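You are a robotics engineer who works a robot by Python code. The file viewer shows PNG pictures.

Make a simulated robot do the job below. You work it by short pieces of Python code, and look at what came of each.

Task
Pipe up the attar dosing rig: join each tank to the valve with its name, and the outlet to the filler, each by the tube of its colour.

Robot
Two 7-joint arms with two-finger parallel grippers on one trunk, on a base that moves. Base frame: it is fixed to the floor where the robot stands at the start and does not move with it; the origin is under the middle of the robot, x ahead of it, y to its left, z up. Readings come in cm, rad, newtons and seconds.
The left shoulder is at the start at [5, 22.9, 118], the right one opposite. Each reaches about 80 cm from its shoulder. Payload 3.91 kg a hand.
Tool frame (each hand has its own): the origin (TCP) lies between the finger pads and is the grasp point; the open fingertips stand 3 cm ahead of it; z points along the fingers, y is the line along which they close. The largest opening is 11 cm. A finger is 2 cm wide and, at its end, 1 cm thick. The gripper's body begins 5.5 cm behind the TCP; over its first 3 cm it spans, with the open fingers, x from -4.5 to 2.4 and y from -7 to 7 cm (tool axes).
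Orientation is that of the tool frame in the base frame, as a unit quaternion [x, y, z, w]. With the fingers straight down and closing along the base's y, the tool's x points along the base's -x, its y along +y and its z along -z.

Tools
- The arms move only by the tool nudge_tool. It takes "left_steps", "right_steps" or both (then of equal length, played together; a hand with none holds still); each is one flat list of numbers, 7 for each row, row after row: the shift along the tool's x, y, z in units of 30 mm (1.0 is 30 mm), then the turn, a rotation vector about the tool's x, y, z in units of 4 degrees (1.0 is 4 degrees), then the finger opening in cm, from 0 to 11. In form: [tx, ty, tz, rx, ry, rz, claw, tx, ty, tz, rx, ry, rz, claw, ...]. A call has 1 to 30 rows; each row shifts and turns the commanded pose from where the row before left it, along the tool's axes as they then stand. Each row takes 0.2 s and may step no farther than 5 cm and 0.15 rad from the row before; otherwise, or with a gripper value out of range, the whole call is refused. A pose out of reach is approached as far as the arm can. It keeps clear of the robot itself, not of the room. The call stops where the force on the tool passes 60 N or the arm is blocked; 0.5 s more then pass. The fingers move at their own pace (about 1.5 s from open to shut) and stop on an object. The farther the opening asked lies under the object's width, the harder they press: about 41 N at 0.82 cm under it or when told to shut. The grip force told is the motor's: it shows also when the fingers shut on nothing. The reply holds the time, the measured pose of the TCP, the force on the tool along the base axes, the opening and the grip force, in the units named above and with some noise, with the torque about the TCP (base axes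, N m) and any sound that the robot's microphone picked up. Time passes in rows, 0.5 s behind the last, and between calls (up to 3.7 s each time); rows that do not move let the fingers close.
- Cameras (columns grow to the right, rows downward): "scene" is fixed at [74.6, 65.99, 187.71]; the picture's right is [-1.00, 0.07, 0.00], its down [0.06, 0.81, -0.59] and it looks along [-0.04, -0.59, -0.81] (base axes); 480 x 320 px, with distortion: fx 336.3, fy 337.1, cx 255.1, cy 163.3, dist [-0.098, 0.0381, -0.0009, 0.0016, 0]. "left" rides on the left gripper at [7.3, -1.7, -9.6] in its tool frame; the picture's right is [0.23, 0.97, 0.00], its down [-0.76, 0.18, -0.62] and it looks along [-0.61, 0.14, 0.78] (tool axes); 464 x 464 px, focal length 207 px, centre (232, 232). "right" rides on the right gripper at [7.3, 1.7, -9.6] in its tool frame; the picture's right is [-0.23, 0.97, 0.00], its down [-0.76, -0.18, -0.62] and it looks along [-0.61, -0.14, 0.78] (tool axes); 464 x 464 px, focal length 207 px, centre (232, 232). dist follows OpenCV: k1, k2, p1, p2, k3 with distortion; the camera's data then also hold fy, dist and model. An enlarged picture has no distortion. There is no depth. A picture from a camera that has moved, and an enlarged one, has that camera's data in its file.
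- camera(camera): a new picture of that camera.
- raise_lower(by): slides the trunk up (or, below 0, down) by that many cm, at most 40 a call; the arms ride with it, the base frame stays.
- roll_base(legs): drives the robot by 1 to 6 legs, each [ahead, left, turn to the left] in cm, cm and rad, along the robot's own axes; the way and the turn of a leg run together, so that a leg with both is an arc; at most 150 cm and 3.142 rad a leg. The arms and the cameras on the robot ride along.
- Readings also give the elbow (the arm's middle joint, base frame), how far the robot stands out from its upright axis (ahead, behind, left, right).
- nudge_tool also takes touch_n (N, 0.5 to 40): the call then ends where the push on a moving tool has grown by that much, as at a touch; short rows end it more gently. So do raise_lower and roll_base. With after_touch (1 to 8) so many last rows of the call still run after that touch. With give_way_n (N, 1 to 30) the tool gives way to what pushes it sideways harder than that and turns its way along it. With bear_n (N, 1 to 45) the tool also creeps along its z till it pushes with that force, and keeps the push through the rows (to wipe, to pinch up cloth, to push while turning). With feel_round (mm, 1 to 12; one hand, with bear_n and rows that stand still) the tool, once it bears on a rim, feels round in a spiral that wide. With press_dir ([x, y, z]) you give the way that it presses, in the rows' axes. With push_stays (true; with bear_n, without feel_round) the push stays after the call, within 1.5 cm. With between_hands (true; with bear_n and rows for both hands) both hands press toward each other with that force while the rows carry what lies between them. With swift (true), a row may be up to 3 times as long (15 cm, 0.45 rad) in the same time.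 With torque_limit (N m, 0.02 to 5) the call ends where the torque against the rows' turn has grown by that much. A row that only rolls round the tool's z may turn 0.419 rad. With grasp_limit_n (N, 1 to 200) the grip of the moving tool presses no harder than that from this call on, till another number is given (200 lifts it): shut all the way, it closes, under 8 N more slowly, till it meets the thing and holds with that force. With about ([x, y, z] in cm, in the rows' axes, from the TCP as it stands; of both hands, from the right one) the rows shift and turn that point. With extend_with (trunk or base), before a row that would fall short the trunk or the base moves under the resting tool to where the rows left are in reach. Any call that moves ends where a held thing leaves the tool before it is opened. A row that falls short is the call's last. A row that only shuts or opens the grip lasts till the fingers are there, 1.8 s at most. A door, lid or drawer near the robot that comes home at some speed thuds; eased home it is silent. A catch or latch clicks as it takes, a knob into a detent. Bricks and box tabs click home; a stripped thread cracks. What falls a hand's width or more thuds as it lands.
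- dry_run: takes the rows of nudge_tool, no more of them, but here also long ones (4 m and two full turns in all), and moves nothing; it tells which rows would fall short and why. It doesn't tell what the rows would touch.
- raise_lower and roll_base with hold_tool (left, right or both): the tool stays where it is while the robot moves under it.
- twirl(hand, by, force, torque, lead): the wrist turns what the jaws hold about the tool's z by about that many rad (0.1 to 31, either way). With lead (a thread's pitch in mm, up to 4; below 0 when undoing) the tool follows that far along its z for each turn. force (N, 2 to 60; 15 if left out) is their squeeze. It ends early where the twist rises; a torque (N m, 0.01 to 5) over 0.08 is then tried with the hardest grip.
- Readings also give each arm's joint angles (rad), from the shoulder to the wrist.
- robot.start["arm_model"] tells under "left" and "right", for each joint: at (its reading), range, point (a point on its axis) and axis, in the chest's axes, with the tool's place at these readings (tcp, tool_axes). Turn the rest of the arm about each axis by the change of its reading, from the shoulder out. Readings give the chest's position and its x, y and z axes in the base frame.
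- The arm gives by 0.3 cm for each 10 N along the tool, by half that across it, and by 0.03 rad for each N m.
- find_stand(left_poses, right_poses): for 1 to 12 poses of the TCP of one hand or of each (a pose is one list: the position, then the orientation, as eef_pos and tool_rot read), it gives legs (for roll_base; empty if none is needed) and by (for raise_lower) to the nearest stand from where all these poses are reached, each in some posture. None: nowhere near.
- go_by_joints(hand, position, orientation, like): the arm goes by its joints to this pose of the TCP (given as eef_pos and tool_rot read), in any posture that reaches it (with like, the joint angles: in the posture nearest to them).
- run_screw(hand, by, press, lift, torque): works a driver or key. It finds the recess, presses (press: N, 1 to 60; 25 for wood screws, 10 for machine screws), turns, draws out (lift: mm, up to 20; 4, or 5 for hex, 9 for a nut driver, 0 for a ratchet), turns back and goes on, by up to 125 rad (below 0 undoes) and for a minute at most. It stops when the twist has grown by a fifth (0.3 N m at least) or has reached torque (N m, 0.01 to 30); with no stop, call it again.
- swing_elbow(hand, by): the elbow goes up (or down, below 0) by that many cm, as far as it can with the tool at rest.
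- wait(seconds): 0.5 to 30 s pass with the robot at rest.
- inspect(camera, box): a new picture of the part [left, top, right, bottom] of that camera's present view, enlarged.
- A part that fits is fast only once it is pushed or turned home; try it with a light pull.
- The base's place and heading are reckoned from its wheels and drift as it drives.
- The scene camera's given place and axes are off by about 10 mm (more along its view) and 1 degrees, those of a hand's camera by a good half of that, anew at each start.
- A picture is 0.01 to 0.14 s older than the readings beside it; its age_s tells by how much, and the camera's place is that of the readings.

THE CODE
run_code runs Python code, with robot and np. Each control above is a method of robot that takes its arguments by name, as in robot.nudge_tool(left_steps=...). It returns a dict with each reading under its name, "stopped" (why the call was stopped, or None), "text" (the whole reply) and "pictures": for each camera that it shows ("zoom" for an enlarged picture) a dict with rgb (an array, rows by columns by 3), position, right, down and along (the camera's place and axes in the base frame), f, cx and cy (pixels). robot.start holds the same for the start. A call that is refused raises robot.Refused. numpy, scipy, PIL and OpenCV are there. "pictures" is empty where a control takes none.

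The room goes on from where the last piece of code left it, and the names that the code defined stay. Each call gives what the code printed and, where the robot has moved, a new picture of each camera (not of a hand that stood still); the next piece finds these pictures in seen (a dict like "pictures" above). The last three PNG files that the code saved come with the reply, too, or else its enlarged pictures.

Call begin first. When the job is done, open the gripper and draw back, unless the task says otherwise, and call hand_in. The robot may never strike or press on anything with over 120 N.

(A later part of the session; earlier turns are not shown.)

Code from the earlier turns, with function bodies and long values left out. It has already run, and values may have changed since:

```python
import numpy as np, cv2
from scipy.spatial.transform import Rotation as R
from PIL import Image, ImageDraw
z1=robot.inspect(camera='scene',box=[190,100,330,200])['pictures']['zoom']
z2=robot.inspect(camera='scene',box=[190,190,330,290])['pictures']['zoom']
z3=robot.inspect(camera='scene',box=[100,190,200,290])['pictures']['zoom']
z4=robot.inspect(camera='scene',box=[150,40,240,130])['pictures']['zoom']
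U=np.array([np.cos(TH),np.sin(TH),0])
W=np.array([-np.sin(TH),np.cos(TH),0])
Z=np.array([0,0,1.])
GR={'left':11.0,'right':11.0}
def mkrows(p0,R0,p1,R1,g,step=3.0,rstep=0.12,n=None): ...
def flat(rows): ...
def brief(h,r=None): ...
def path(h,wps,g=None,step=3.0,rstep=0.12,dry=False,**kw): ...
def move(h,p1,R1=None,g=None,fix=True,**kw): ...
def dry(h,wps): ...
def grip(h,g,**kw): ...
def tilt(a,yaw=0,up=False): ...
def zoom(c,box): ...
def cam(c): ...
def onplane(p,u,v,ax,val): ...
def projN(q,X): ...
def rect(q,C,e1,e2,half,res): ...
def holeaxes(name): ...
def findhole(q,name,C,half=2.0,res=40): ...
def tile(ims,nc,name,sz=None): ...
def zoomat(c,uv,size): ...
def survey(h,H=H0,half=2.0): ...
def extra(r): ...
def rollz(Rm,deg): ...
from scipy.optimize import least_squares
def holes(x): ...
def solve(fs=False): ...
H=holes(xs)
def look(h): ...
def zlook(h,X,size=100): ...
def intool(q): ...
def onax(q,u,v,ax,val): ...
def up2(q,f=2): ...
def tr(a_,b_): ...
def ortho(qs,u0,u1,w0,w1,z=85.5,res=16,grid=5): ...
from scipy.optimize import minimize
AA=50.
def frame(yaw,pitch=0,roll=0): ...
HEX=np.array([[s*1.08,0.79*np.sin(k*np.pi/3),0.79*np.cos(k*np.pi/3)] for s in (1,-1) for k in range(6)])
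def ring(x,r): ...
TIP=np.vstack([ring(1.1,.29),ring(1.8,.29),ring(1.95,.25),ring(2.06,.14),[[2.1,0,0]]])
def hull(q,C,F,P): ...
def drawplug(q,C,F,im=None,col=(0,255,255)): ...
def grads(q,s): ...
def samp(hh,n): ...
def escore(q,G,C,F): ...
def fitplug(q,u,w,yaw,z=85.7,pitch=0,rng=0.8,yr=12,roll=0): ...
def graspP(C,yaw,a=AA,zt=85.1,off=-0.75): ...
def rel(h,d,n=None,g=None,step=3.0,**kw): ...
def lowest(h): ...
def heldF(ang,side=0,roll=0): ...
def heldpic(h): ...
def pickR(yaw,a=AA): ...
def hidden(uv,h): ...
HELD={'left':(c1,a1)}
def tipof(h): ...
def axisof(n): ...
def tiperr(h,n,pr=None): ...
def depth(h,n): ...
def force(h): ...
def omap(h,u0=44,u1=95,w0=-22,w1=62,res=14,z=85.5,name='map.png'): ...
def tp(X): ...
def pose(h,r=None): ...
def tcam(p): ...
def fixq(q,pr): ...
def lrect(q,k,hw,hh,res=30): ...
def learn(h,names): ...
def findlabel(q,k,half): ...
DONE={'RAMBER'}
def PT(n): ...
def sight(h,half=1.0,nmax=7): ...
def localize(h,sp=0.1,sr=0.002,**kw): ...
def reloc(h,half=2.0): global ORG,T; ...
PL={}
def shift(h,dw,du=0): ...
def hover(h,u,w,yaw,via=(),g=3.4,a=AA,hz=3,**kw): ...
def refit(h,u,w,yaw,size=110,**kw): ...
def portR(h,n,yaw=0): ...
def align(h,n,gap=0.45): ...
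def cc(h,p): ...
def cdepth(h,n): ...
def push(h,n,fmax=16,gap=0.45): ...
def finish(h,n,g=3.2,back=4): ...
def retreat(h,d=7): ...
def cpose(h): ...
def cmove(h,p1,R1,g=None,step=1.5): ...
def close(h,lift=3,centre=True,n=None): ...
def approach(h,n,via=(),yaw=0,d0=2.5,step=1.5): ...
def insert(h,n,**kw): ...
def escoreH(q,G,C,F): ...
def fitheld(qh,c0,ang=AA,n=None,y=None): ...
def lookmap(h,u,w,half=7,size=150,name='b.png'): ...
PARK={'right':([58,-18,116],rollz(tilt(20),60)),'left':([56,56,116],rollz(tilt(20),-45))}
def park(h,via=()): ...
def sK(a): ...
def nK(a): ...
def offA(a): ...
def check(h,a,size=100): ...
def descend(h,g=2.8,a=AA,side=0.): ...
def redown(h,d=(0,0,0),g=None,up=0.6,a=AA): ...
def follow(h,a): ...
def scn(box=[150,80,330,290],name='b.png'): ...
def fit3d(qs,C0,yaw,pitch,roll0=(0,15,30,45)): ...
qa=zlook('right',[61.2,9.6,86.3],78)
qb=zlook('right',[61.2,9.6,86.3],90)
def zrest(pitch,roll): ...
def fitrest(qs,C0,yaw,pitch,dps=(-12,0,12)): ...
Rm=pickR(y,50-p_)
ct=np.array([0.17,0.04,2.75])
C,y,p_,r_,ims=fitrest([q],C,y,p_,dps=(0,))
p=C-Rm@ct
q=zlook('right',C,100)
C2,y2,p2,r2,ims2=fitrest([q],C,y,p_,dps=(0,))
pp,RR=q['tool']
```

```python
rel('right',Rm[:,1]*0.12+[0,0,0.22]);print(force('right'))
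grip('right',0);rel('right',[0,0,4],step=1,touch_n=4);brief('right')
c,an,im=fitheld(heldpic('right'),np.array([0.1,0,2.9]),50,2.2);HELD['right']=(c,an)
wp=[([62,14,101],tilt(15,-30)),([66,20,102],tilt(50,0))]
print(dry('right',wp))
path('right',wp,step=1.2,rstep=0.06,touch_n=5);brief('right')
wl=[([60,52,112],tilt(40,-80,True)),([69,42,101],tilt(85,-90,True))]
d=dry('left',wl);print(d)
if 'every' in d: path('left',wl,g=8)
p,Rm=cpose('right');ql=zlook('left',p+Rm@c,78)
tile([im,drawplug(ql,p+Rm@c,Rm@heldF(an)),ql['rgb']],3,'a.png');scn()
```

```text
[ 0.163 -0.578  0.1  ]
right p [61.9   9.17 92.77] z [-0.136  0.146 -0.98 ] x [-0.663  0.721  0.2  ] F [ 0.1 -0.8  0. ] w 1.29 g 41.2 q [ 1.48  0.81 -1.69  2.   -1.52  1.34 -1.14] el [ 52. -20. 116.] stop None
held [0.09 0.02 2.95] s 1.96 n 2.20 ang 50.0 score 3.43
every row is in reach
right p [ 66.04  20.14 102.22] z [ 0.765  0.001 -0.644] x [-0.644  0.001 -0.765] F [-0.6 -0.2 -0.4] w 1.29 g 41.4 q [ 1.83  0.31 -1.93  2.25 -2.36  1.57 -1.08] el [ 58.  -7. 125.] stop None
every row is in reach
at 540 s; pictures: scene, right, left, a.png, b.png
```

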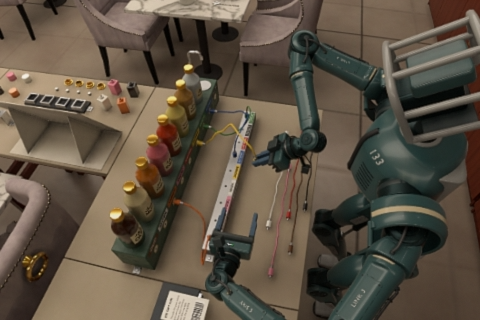

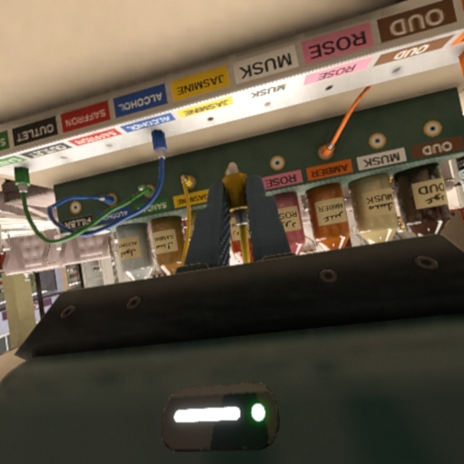

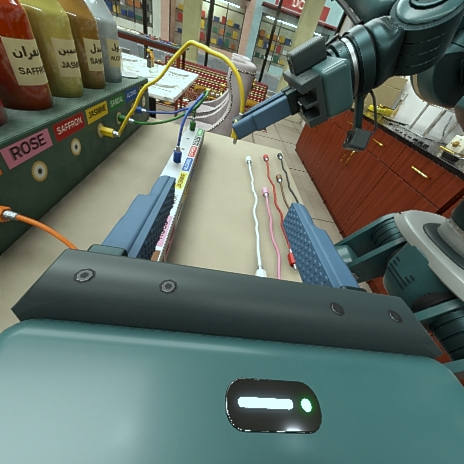

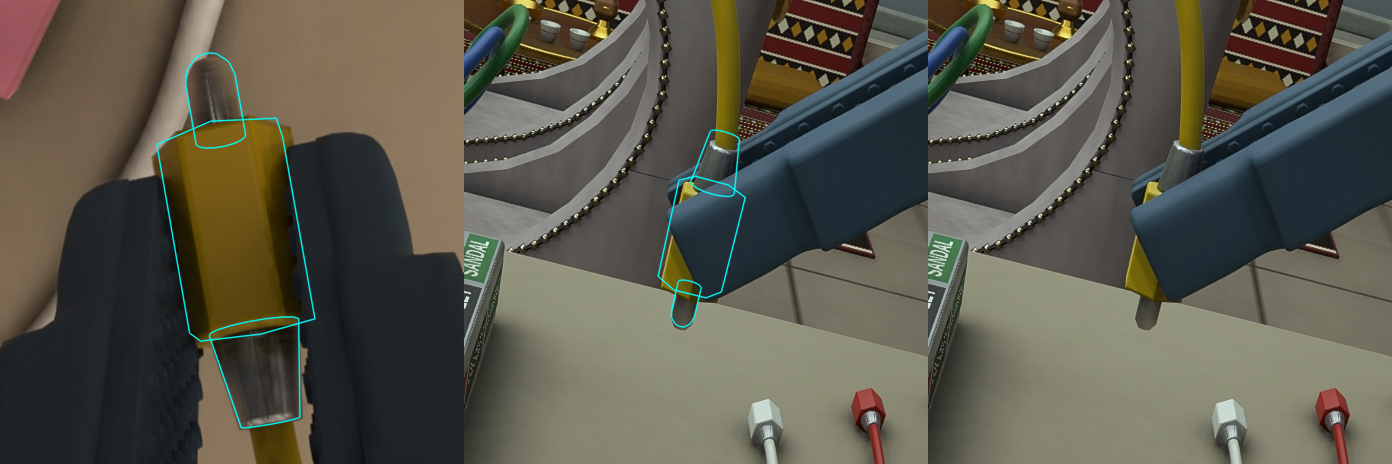

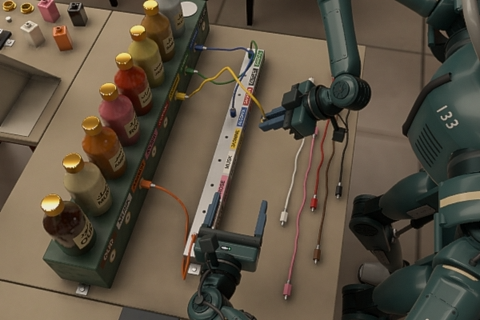

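```python
def retreat(h,d=7,up=0):
    p,Rm=pose(h);r=rel(h,-d*Rm[:,2]+[0,0,up],step=0.5,touch_n=3);return r
if approach('right','VJASMINE'):
    Image.open('a.png').save('c.png')
    if insert('right','VJASMINE'):
        retreat('right');brief('right');scn([170,70,310,210])
```

```text
right p [75.29 17.88 95.49] z [ 0.765  0.006 -0.644] x [-0.644 -0.004 -0.765] F [-1.   0.3 -0.1] w 1.29 g 41.0 q [ 1.7   0.38 -2.06  1.96 -2.55  1.28 -1.22] el [ 58.  -9. 121.] stop None
held [0.09 0.02 2.95] s 1.96 n 2.20 ang 50.0 score 4.86
loc LVJAS LVMUS VJASM LVALC VMUSK VROSE LVSAF [-0.01 -0.01  0.04] [-0.001  0.    -0.   ] maxres 0.2
tip-hole [-0.07 -0.06  2.36] along -2.36 axis [-0.002 -0.001 -1.   ]
loc LVJAS LVMUS VJASM LVALC VMUSK VROSE LVSAF [-0.11 -0.08  0.04] [-0.     0.    -0.001] maxres 0.4
tip-hole [0.01 0.05 0.45] along -0.45 axis [-0.002 -0.001 -1.   ]
push 0.11/1/0 0.21/-0/0 0.22/2/0 0.26/3/0 0.27/9/3 0.39/10/2 0.26/11/2 0.24/15/2 0.39/16/4 snap False F [-3.2 -3.  16.2]
at 549 s; pictures: scene, right, c.png, a.png
```

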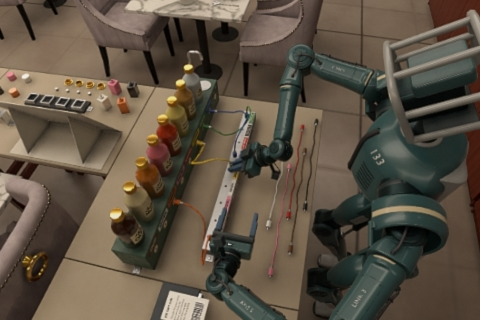

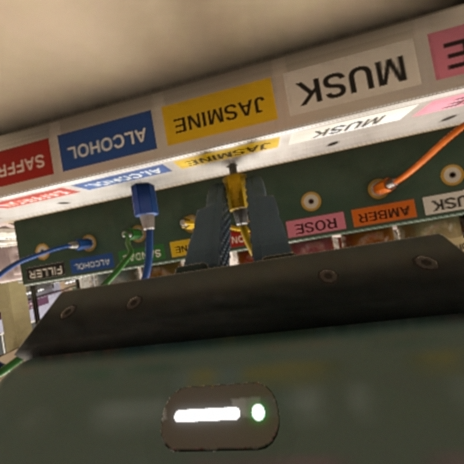

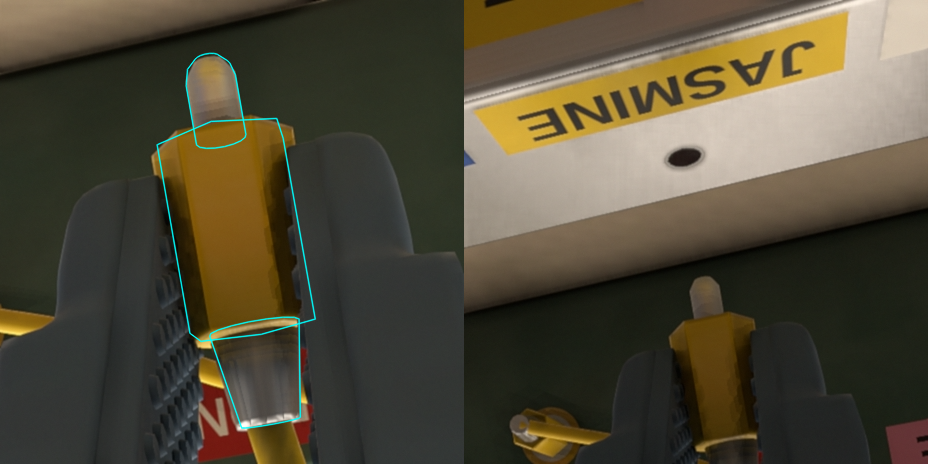

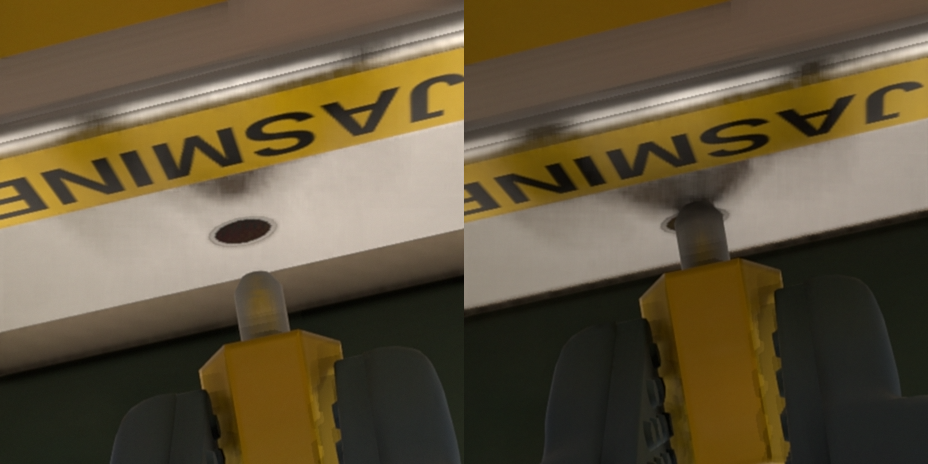

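```python
ql0=zlook('left',H['VJASMINE']+[0,0,1],78)
rel('right',[0,0,1.3],n=4);print(force('right'))
ql=zlook('left',H['VJASMINE']+[0,0,1],78);qr=zlook('right',H['VJASMINE']+[0,0,1],78)
tile([ql0['rgb'],ql['rgb'],qr['rgb']],3,'a.png')
```

```text
[ 0.15  -0.165 -0.2  ]
at 550 s; pictures: scene, right, a.png
```

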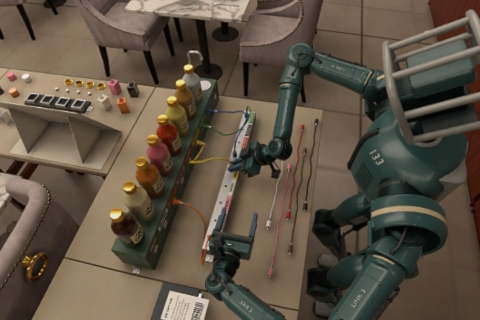

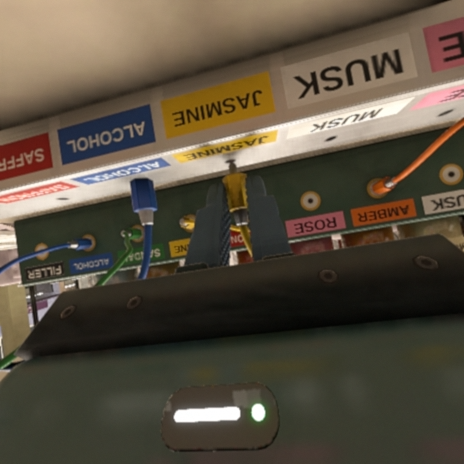

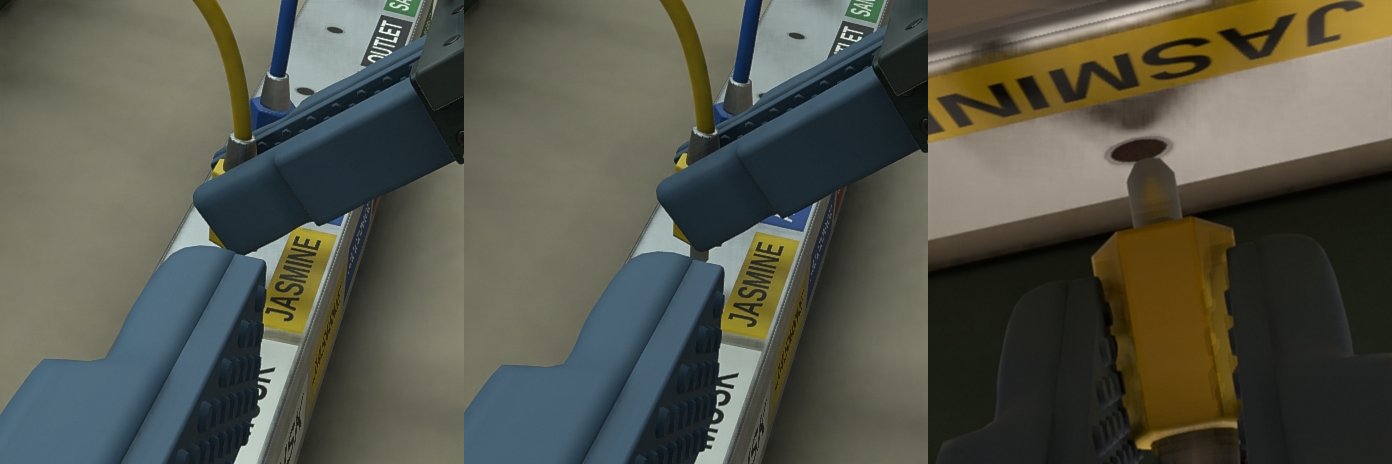

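```python
move('left',[73,40,98.5],tilt(88,-90,True),g=11,fix=False)
ql=zlook('left',H['VJASMINE']+[0,0,1],78)
p,Rm=cpose('right');c,an=HELD['right']
im=drawplug(ql,p+Rm@c,Rm@heldF(an));cv2.circle(im,tuple(projN(ql,H['VJASMINE']).round().astype(int)),1,(255,0,0),-1)
cx,cy=projN(ql,H['VJASMINE']+[0,0,1.5]).astype(int)
tile([cv2.resize(i[cy-110:cy+110,cx-110:cx+110],None,fx=3,fy=3,interpolation=cv2.INTER_CUBIC) for i in (im,ql['rgb'])],2,'a.png')
print(cx,cy,ql['f']/np.linalg.norm(ql['position']-H['VJASMINE'])*3)
```

```text
235 217 102.16132865686228
at 551 s; pictures: scene, left, a.png
```

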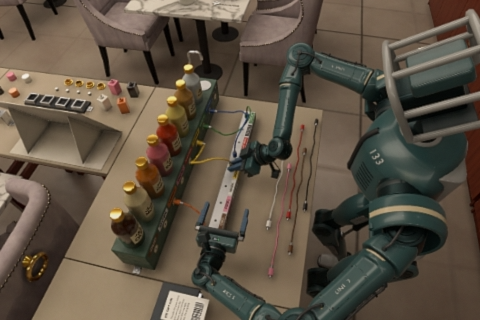

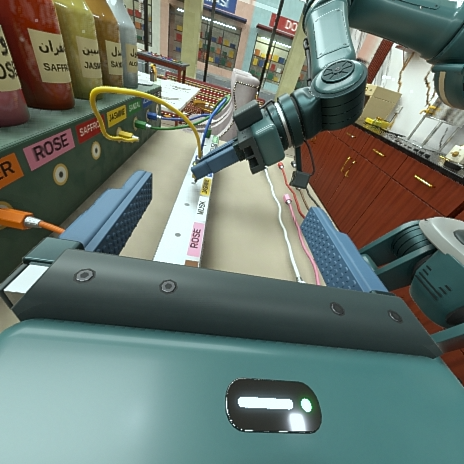

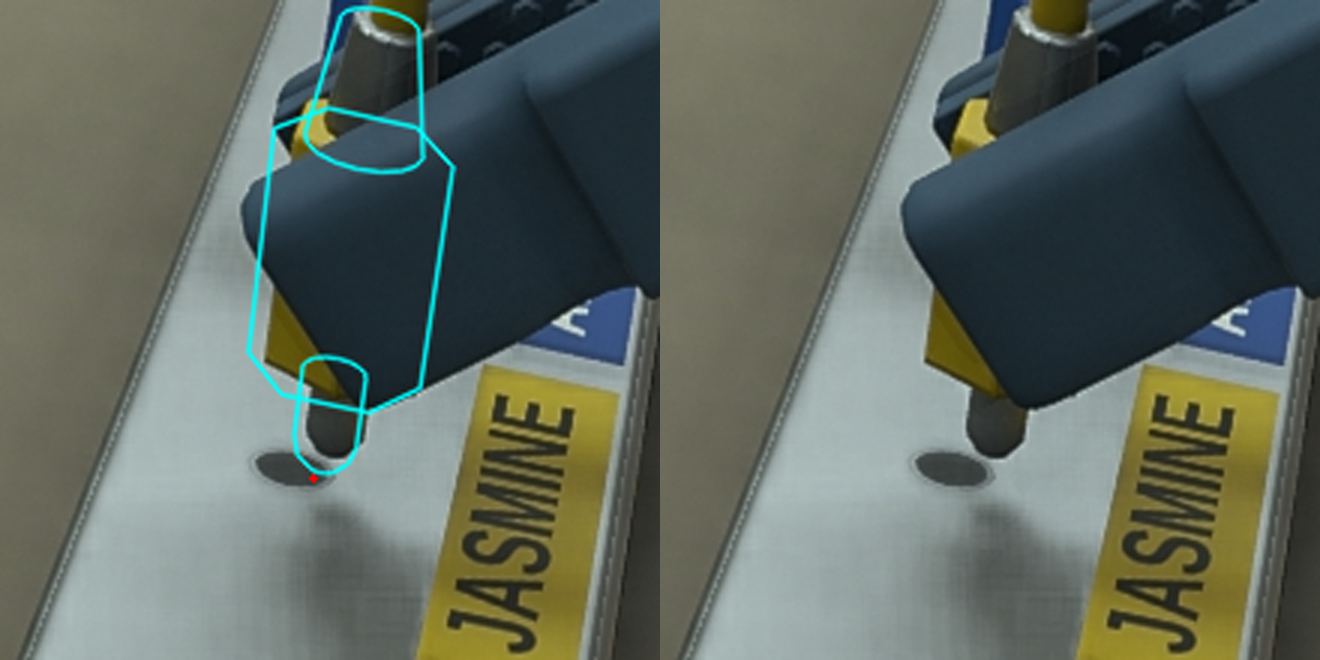

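```python
rel('right',[0.41,-0.12,0.15])
ql=zlook('left',H['VJASMINE']+[0,0,1],78);qr=zlook('right',H['VJASMINE']+[0,0,1],78)
cx,cy=projN(ql,H['VJASMINE']+[0,0,1.0]).astype(int)
tile([cv2.resize(ql['rgb'][cy-77:cy+77,cx-77:cx+77],None,fx=3,fy=3,interpolation=cv2.INTER_CUBIC),qr['rgb']],2,'c.png')
e=tiperr('right','VJASMINE');PL['righte']=np.array([0,0,e[2]])
if push('right','VJASMINE'):
    if finish('right','VJASMINE'):
        retreat('right');brief('right');scn([170,70,310,210])
```

```text
loc LVJAS LVMUS VJASM LVALC VMUSK VSAFF LRROS [-0.04 -0.04 -0.04] [-0.001  0.    -0.001] maxres 0.3
tip-hole [ 0.45 -0.06  0.17] along -0.17 axis [-0.003 -0.001 -1.   ]
  >> heard: snap
push -0.01/-1/1 0.08/-0/1 0.33/0/2 0.37/2/3 0.48/4/3 0.50/5/2 0.70/7/3 0.78/9/4 0.89/11/5 1.09/8/4 1.22/9/4 1.22/12/4 1.23/13/5 1.26/17/5 snap True F [-5.3 -1.2 17. ]
pull 1.29/-4 1.33/-3 1.29/-1 1.23/1 1.38/3 1.24/5
right p [ 67.45  17.72 100.16] z [ 0.763  0.007 -0.646] x [-0.646 -0.004 -0.763] F [0.5 0.4 0.7] w 3.16 g 0.0 q [ 1.78  0.41 -1.98  2.26 -2.47  1.51 -1.13] el [ 58. -10. 124.] stop None
at 569 s; pictures: scene, right, c.png, a.png, b.png
```

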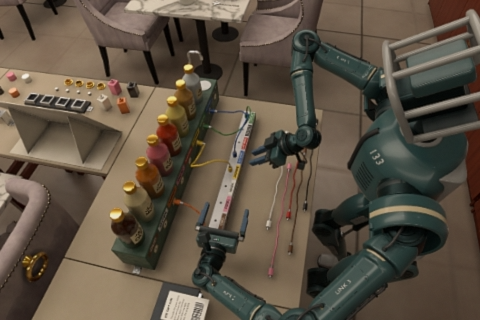

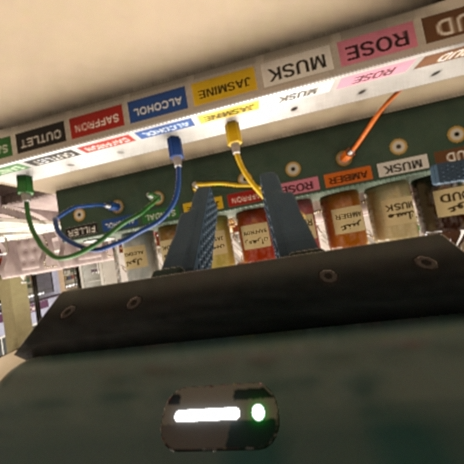

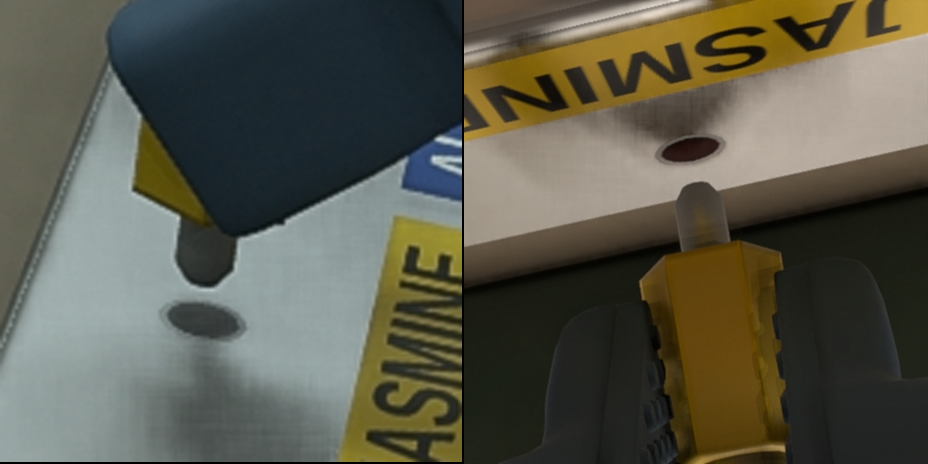

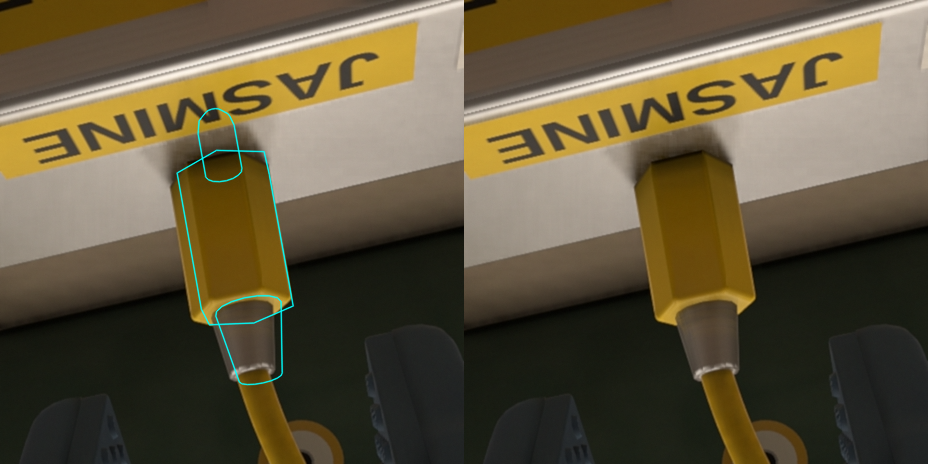

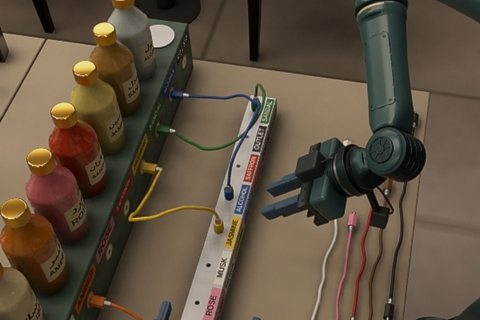

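```python
path('left',[([66,46,106],tilt(70,-90,True)),([60,46,114],rollz(tilt(20),-90)),([64,30,116],tilt(5))],g=11,touch_n=6);brief('left')
```

```text
left p [ 63.94  29.87 116.04] z [ 0.092  0.007 -0.996] x [-0.996 -0.001 -0.092] F [-0.7  0.7  0. ] w 11.0 g 0.0 q [ 2.13  0.47 -1.68  1.82 -1.14  1.58 -1.81] el [ 53.  59. 133.] stop None
at 585 s; pictures: scene, left
```

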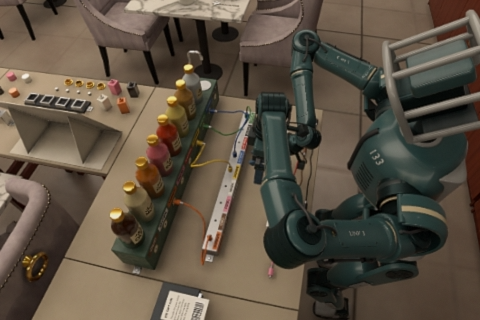

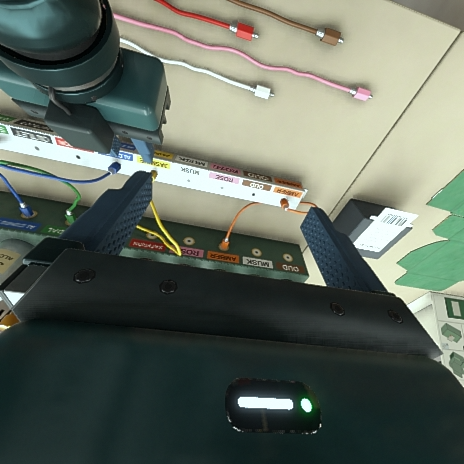

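```python
path('right',[([62,8,103],tilt(50)),([62,-10,112],tilt(25,20))],g=11);brief('right')
T0=np.array([U,W,Z])
SO=[(z1,'VSANDAL',197,56),(z1,'VOUTLET',185,95),(z1,'VSAFFRON',172,136),(z1,'VALCOHOL',160,179),(z1,'VJASMINE',146,226),(z1,'VMUSK',131,276),(z2,'VROSE',117,40),(z2,'VOUD',100,96),(z2,'VAMBER',82,155),(z3,'ROUD',262,184),(z3,'RMUSK',293,106),(z3,'RAMBER',321,35),(z4,'RFILLER',314,203),(z4,'RALCOHOL',294,252),(z4,'RSANDAL',273,305)]
def sc_(p,x):
    q=dict(p);Rn=R.from_rotvec(x[3:]).as_matrix();q['position']=T0@p['position']+x[:3]
    for k in ('right','down','along'): q[k]=Rn@T0@p[k]
    return q
s=least_squares(lambda x:np.r_[np.concatenate([projN(sc_(p,x),H[n])-[u,v] for p,n,u,v in SO]),x[:3]/1.5],np.zeros(6),x_scale='jac')
SX=s.x;print(SX,np.abs(s.fun[:-3]).max())
def szoom(box): return sc_(robot.inspect(camera='scene',box=box)['pictures']['zoom'],SX)
def cmask(q,col):
    hsv=cv2.cvtColor(q['rgb'],cv2.COLOR_RGB2HSV).astype(int);h_,s_,v_=hsv[...,0],hsv[...,1],hsv[...,2]
    m={'yellow':(h_>=19)&(h_<=32)&(s_>150)&(v_>70),'blue':(h_>100)&(h_<125)&(s_>120),'green':(h_>45)&(h_<78)&(s_>110)&(v_>35),'orange':(h_>5)&(h_<16)&(s_>170)&(v_>70),
       'red':((h_<5)|(h_>172))&(s_>150)&(v_>50)}[col]
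    return cv2.dilate(m.astype(np.uint8),np.ones((3,3),np.uint8))
def carve(qs,cols,w0=-22,w1=58):
    g=np.stack(np.meshgrid(np.arange(64,91.5,.25),np.arange(w0,w1,.25),np.arange(85,108,.25),indexing='ij'),-1).reshape(-1,3).astype(np.float32)
    out={}
    for col in cols:
        P=g
        for q in qs:
            m=cmask(q,col);uv=projN(q,P).round().astype(int);ok=(uv[:,0]>=0)&(uv[:,1]>=0)&(uv[:,0]<m.shape[1])&(uv[:,1]<m.shape[0])
            P=P[ok][m[uv[ok,1],uv[ok,0]]>0]
        out[col]=P
    return out
def showpts(out,name='b.png',w0=-22,w1=58):
    k=12;im=np.full((int((28+24)*k),int((w1-w0)*k),3),235,np.uint8)
    CC={'yellow':(200,170,0),'blue':(0,0,255),'green':(0,150,0),'orange':(255,120,0),'red':(255,0,0)}
    for w in range(int(w0/5)*5,w1,5): cv2.line(im,(int((w1-w)*k),0),(int((w1-w)*k),im.shape[0]),(205,205,205));cv2.putText(im,str(w),(int((w1-w)*k)-8,28*k),0,.4,(0,0,0))
    for u in range(65,93,5): cv2.line(im,(0,int((92-u)*k)),(im.shape[1],int((92-u)*k)),(205,205,205));cv2.putText(im,str(u),(0,int((92-u)*k)),0,.4,(0,0,0))
    for z in range(85,108,5): cv2.line(im,(0,int((136-z)*k)),(im.shape[1],int((136-z)*k)),(205,205,205));cv2.putText(im,str(z),(0,int((136-z)*k)),0,.4,(0,0,0))
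    for n,C in H.items():
        cv2.circle(im,(int((w1-C[1])*k),int((92-C[0])*k)),4,(0,0,0),1);cv2.circle(im,(int((w1-C[1])*k),int((136-C[2])*k)),4,(0,0,0),1)
    for col,P in out.items():
        for p in P[::2]:
            cv2.circle(im,(int((w1-p[1])*k),int((92-p[0])*k)),1,CC[col],-1);cv2.circle(im,(int((w1-p[1])*k),int((136-p[2])*k)),1,CC[col],-1)
    Image.fromarray(im).save(name)
move('left',[68,22,116],tilt(25),fix=False)
move('left',[58,34,112],tilt(40,-20),fix=False)
qs=[szoom([170,75,290,195]),cc('left',zoom('left',[0,0,290,290])),cc('right',zoom('right',[130,0,420,290]))]
out=carve(qs,['yellow','blue','green'],w1=30);showpts(out,w1=30)
tile([q['rgb'] for q in qs],3,'a.png')
```

```text
>> right hand out of reach, approached as far as the arm can: row 3 (row 3: joint 4 at its end (1 is at the shoulder); short by 0.6 cm and 0.0 rad)
right p [ 63.71  10.78 101.99] z [ 0.768 -0.001 -0.64 ] x [-0.64   0.002 -0.768] F [-0.6 -0.2  1.3] w 10.97 g 1.4 q [ 1.86  0.66 -2.03  2.51 -2.5   1.53 -1.14] el [ 54. -17. 125.] stop None
[ 1.727 -1.149 -0.465  0.003  0.001 -0.006] 0.9639362678328212
  >> left hand out of reach, approached as far as the arm can: row 6 (row 6: joint 4 at its end (1 is at the shoulder); short by 1.6 cm and 0.035 rad)
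at 589 s; pictures: scene, right, left, b.png, a.png
```

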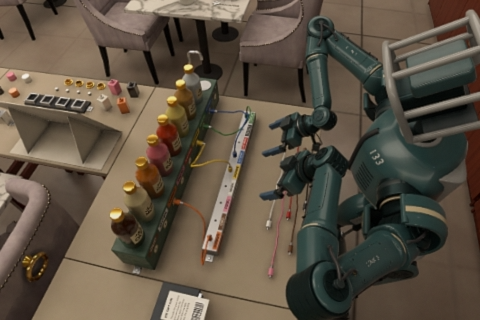

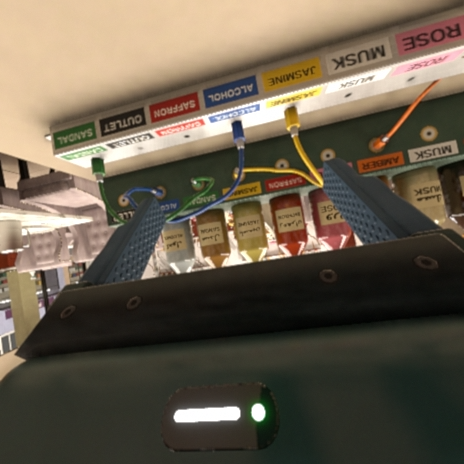

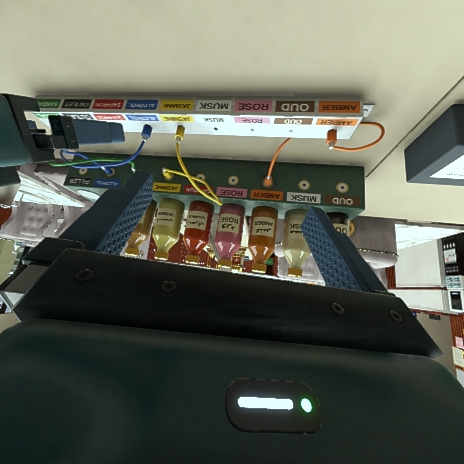

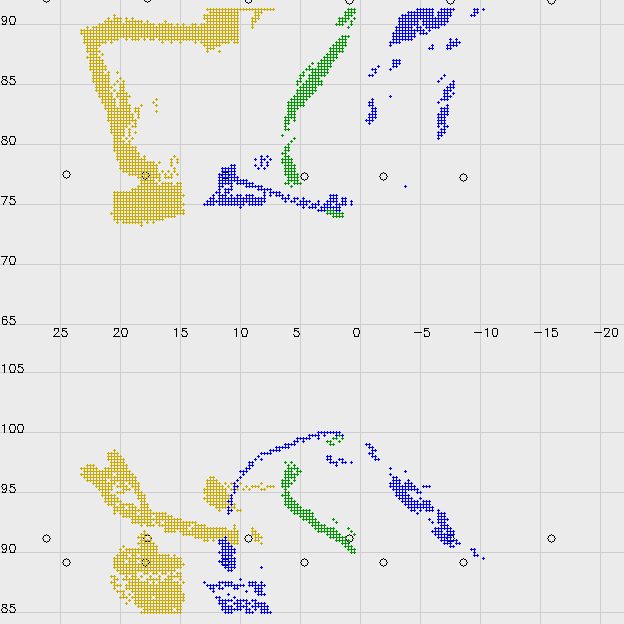

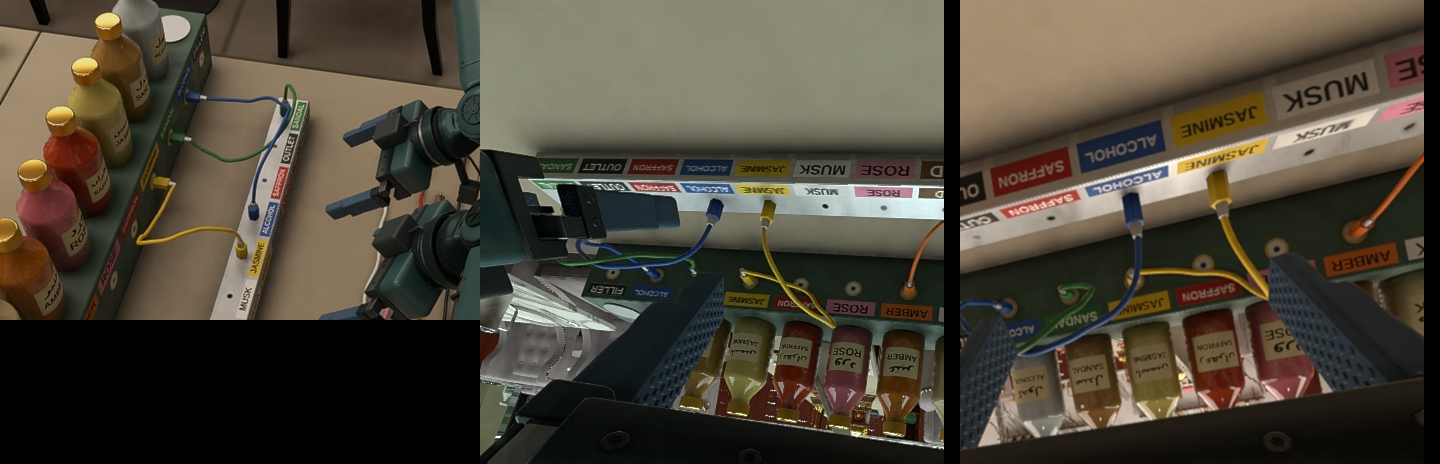

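```python
_path0=path
class Short(Exception): pass
def path(h,wps,g=None,**kw):
    p,Rm=pose(h);rows=[]
    for p1,R1 in wps:
        rows+=mkrows(p,Rm,p1,R1,GR[h],6,0.25);p,Rm=np.array(p1,float),R1
    d=robot.dry_run(**{h+'_steps':flat(rows[:30])})['text']
    if 'every row is in' not in d: raise Short(d)
    r=_path0(h,wps,g,**kw)
    if r['stopped'] or 'out of reach' in r['text']: brief(h);raise Short(r['stopped'] or 'fell short')
    return r
path('left',[([64,42,114],tilt(22))]);brief('left')
path('right',[([65,6,108],tilt(25)),([62,-6,114],rollz(tilt(20),60))]);brief('right')
shift('left',14);reloc('left')
PARK['left']=([56,80,118],rollz(tilt(20),-45));PARK['right']=([58,2,116],rollz(tilt(20),60))
park('left')
q=hover('right',60.9,34.0,90,via=[([60,24,112],rollz(tilt(10),90))])
```

```text
left p [ 64.07  42.15 114.08] z [ 0.368 -0.007 -0.93 ] x [-0.93   0.002 -0.368] F [ 0.4  0.4 -0.4] w 11.0 g 0.1 q [ 2.25  0.92 -1.82  2.19 -1.42  1.45 -1.9 ] el [ 45.  70. 130.] stop None
right p [ 61.9   -6.08 114.24] z [ 0.338 -0.001 -0.941] x [-0.473  0.865 -0.17 ] F [ 0.5 -0.5 -0.2] w 10.97 g 0.0 q [ 2.26  1.3  -1.79  2.22 -1.43  1.61 -1.18] el [ 37. -29. 124.] stop None
None
loc LVAMB LVOUD VOUD LVROS VROSE LROUD ROUD VMUSK RMUSK LRROS RROSE RSAFF [-0.14  0.08  0.06] [-0.001 -0.    -0.001] maxres 0.1
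chest now [ 24.1  37.7 118.1]
right p [60.89 30.69 92.4 ] z [ 0.002  0.643 -0.766] x [0.001 0.766 0.643] F [-1.2 -0.4 -0.1] w 3.42 g 0.1 q [ 1.56  0.88 -1.92  2.11 -1.42  0.62 -0.52] el [ 50.  -8. 117.] stop None
plug [60.8  34.23 85.7 ] yaw 89.1 roll 0 score 4.95
at 600 s; pictures: scene, right, left, a.png
```

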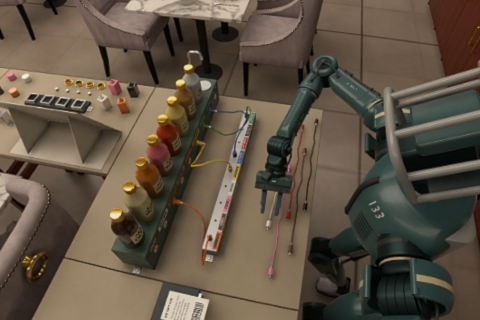

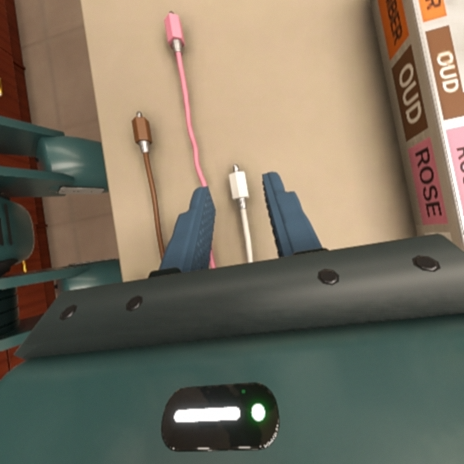

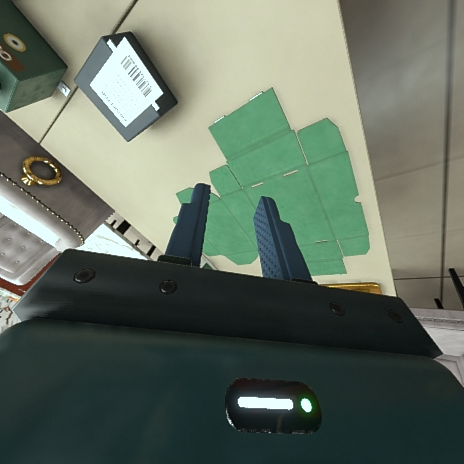

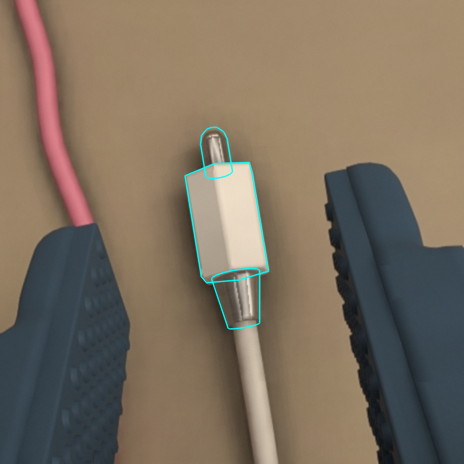

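```python
def pick(h,g=2.8,a=AA,side=0.):
    ok=descend(h,g=g,a=a,side=side)
    if not ok and PL[h+'low']<85.17 and abs(PL[h+'ds'])<1.0: ok=follow(h,a)
    if ok: close(h);Image.open('a.png').save('c.png')
    return ok
if pick('right',2.6):
    ok=approach('right','RMUSK',via=[([62,44,94],pickR(88)),([63,58,96],pickR(80)),([76,48,103],pickR(20))],d0=2.0)
    scn()
```

```text
plug [60.83 34.11 85.7 ] yaw 89.5 roll -1 score 4.76
  >> stopped in row 15 (right hand): the force on the tool changed by as much as was asked; the commanded pose now lies on the row's line, as far along as the tool got
lowest [60.6  33.15 85.03] F [-0.3  0.   0.7]
plug [60.75 34.09 85.7 ] yaw 89.4 roll -2 score 4.91
in tool [0.15 0.14 3.14] [ 0.766 -0.001  0.642] ds 0.19
right p [60.82 31.92 90.91] z [ 0.006  0.642 -0.767] x [0.008 0.767 0.642] F [ 0.  -0.5 -0.1] w 1.45 g 41.0 q [ 1.51  0.82 -1.94  2.08 -1.52  0.58 -0.45] el [ 51.  -7. 116.] stop None
held [0.08 0.04 3.14] s 2.08 n 2.36 ang 50.0 score 3.09
right p [86.28 43.31 93.51] z [ 0.642  0.001 -0.766] x [ 0.766 -0.007  0.642] F [-0.6 -0.7 -0.5] w 1.45 g 41.0 q [ 1.51 -0.04 -1.82  1.1  -2.22  1.1   1.4 ] el [ 60.  18. 116.] stop None
held [0.09 0.02 3.15] s 2.09 n 2.36 ang 50.0 score 3.16
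loc LRMUS RMUSK LROUD ROUD [ 0.13 -0.03 -0.01] [-0. -0.  0.] maxres 0.3
tip-hole [-2.01  0.22  0.09] along -2.01 axis [ 1.    -0.005 -0.004]
at 617 s; pictures: scene, right, c.png, a.png, b.png
```

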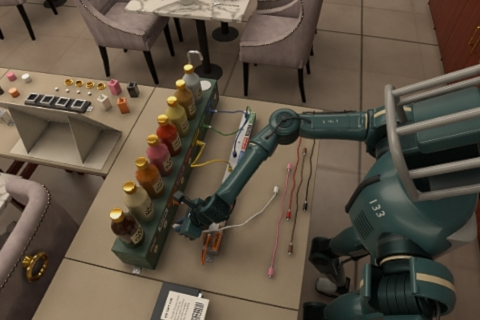

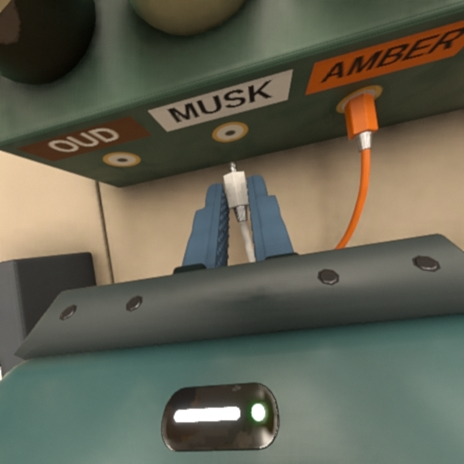

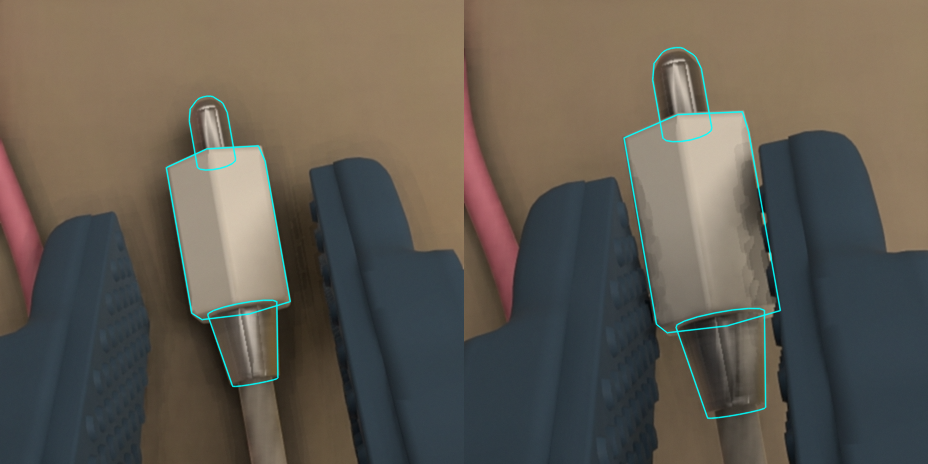

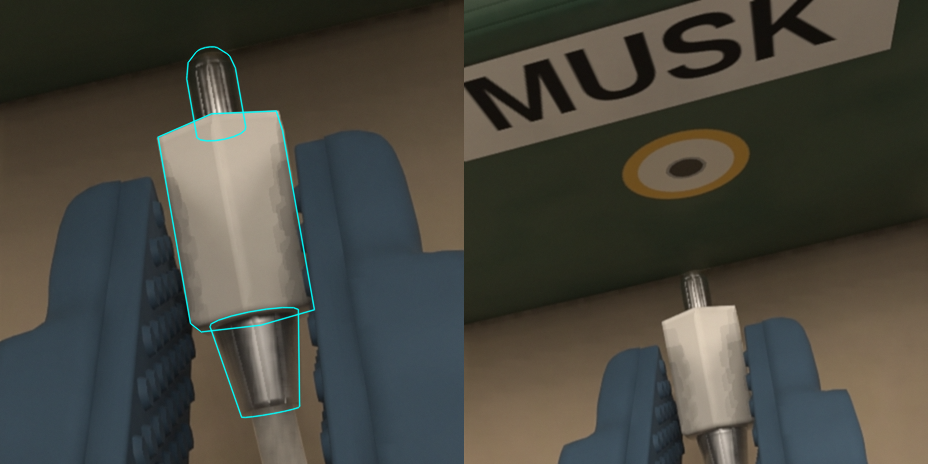

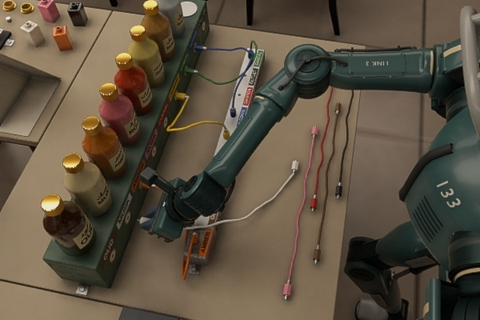

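```python
def finish(h,n,g=3.0,back=4):
    D=axisof(n);F0=PL[h+'F0'];F=force(h)-F0;d0=cdepth(h,n)
    rel(h,-D*max(0,(-F@D)/26),n=3);log=[]
    for i in range(9):
        rel(h,-0.1*D,n=1);F=force(h)-F0;d=cdepth(h,n);log.append('%.2f/%.0f'%(d,F@D))
        if F@D>3.2 or d<d0-0.4: break
    print('pull',' '.join(log))
    if not(F@D>3.2 and d>d0-0.3): print('NOT HELD');return False
    rel(h,D*(F@D)/28,n=1);grip(h,g);DONE.add(n)
    p,Rm=pose(h);r=rel(h,-back*Rm[:,2]+[0,0,1],step=0.3,touch_n=3)
    q=zlook(h,H[n]-D,90)
    Image.fromarray(q['rgb']).save('a.png');return not r['stopped']
def liftoff(h,d=(-3,0,14)):
    r=rel(h,d,step=0.5,touch_n=2.5)
    if r['stopped']: brief(h);raise Short('snag')
if insert('right','RMUSK'):
    Image.open('a.png').save('c.png')
    liftoff('right')
    q=hover('right',57.4,50.2,90,via=[([66,44,110],pickR(60,60))])
    scn()
```

```text
loc LRMUS RMUSK LROUD ROUD [ 0.06 -0.1   0.02] [-0.  0.  0.] maxres 0.3
tip-hole [-0.44 -0.02 -0.05] along -0.44 axis [ 1.    -0.007 -0.002]
  >> heard: snap
push 0.20/-0/0 0.09/0/2 0.33/3/1 0.35/4/2 0.48/4/3 0.61/7/3 0.63/10/2 0.66/11/2 0.88/9/3 1.07/9/4 1.13/11/4 1.19/14/4 1.16/19/5 snap True F [-19.2  -4.2  -2.8]
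pull 1.07/-0 1.07/2 1.09/3 1.08/6
right p [57.58 46.87 92.7 ] z [ 0.006  0.642 -0.767] x [-0.002  0.767  0.642] F [ 0.1 -0.6  0.3] w 3.44 g 0.0 q [ 1.36  0.38 -1.72  2.   -1.93  0.76  0.12] el [ 58.   5. 111.] stop None
plug [57.28 49.71 85.7 ] yaw 89.7 roll -1 score 4.33
at 644 s; pictures: scene, right, c.png, a.png, b.png
```

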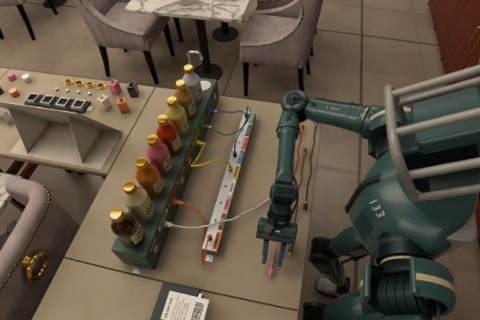

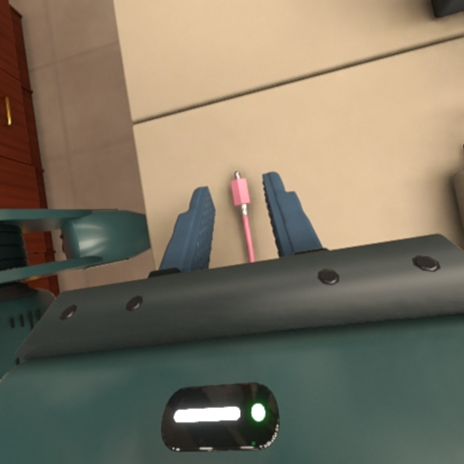

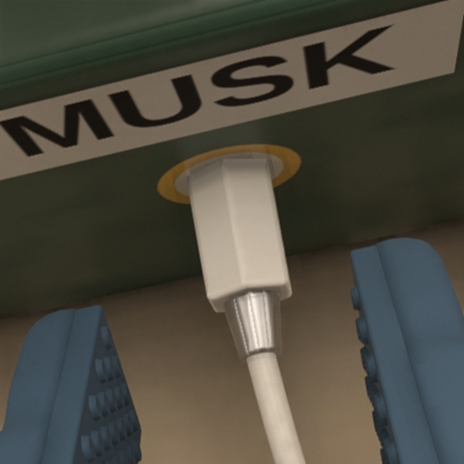

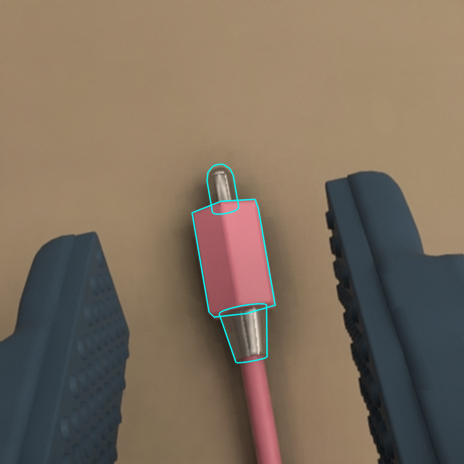

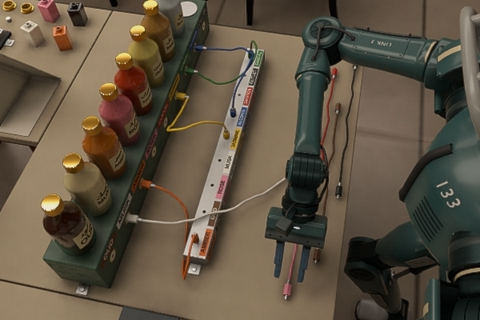

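```python
if pick('right',2.8):
    ok=approach('right','RROSE',via=[([59,44,101],pickR(88)),([64,33,111],pickR(60)),([78,29,107],pickR(10)),([85.5,27.5,102],pickR(0))],d0=1.6)
    scn()
```

```text
plug [57.4  49.64 85.7 ] yaw 89.8 roll -2 score 4.34
  >> stopped in row 15 (right hand): the force on the tool changed by as much as was asked; the commanded pose now lies on the row's line, as far along as the tool got
lowest [57.38 49.07 84.96] F [-0.6 -0.7  0.1]
plug [57.38 49.69 85.7 ] yaw 89.9 roll -2 score 4.21
in tool [-0.05 -0.01  2.88] [ 0.764 -0.002  0.645] ds -0.13
right p [57.53 47.85 91.11] z [-0.001  0.646 -0.764] x [0.007 0.764 0.646] F [-0.8 -0.6  0.6] w 1.44 g 41.3 q [ 1.32  0.35 -1.74  1.96 -1.96  0.74  0.12] el [ 58.   6. 110.] stop None
held [-0.11  0.03  3.  ] s 1.85 n 2.36 ang 49.9 score 3.18
right p [86.58 26.24 93.38] z [ 0.647 -0.008 -0.763] x [ 0.763 -0.004  0.647] F [0.6 0.5 0.4] w 1.44 g 41.3 q [ 1.49  0.47 -1.74  1.49 -2.32  1.07  1.28] el [ 57.   2. 114.] stop None
held [-0.09  0.02  3.01] s 1.87 n 2.36 ang 49.9 score 3.15
loc LRROS LRSAF RROSE RSAFF [-0.04  0.05 -0.07] [ 0.001  0.    -0.   ] maxres 0.3
tip-hole [-1.78  0.06 -0.06] along -1.78 axis [ 1.    -0.007 -0.001]
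at 660 s; pictures: scene, right, c.png, a.png, b.png
```

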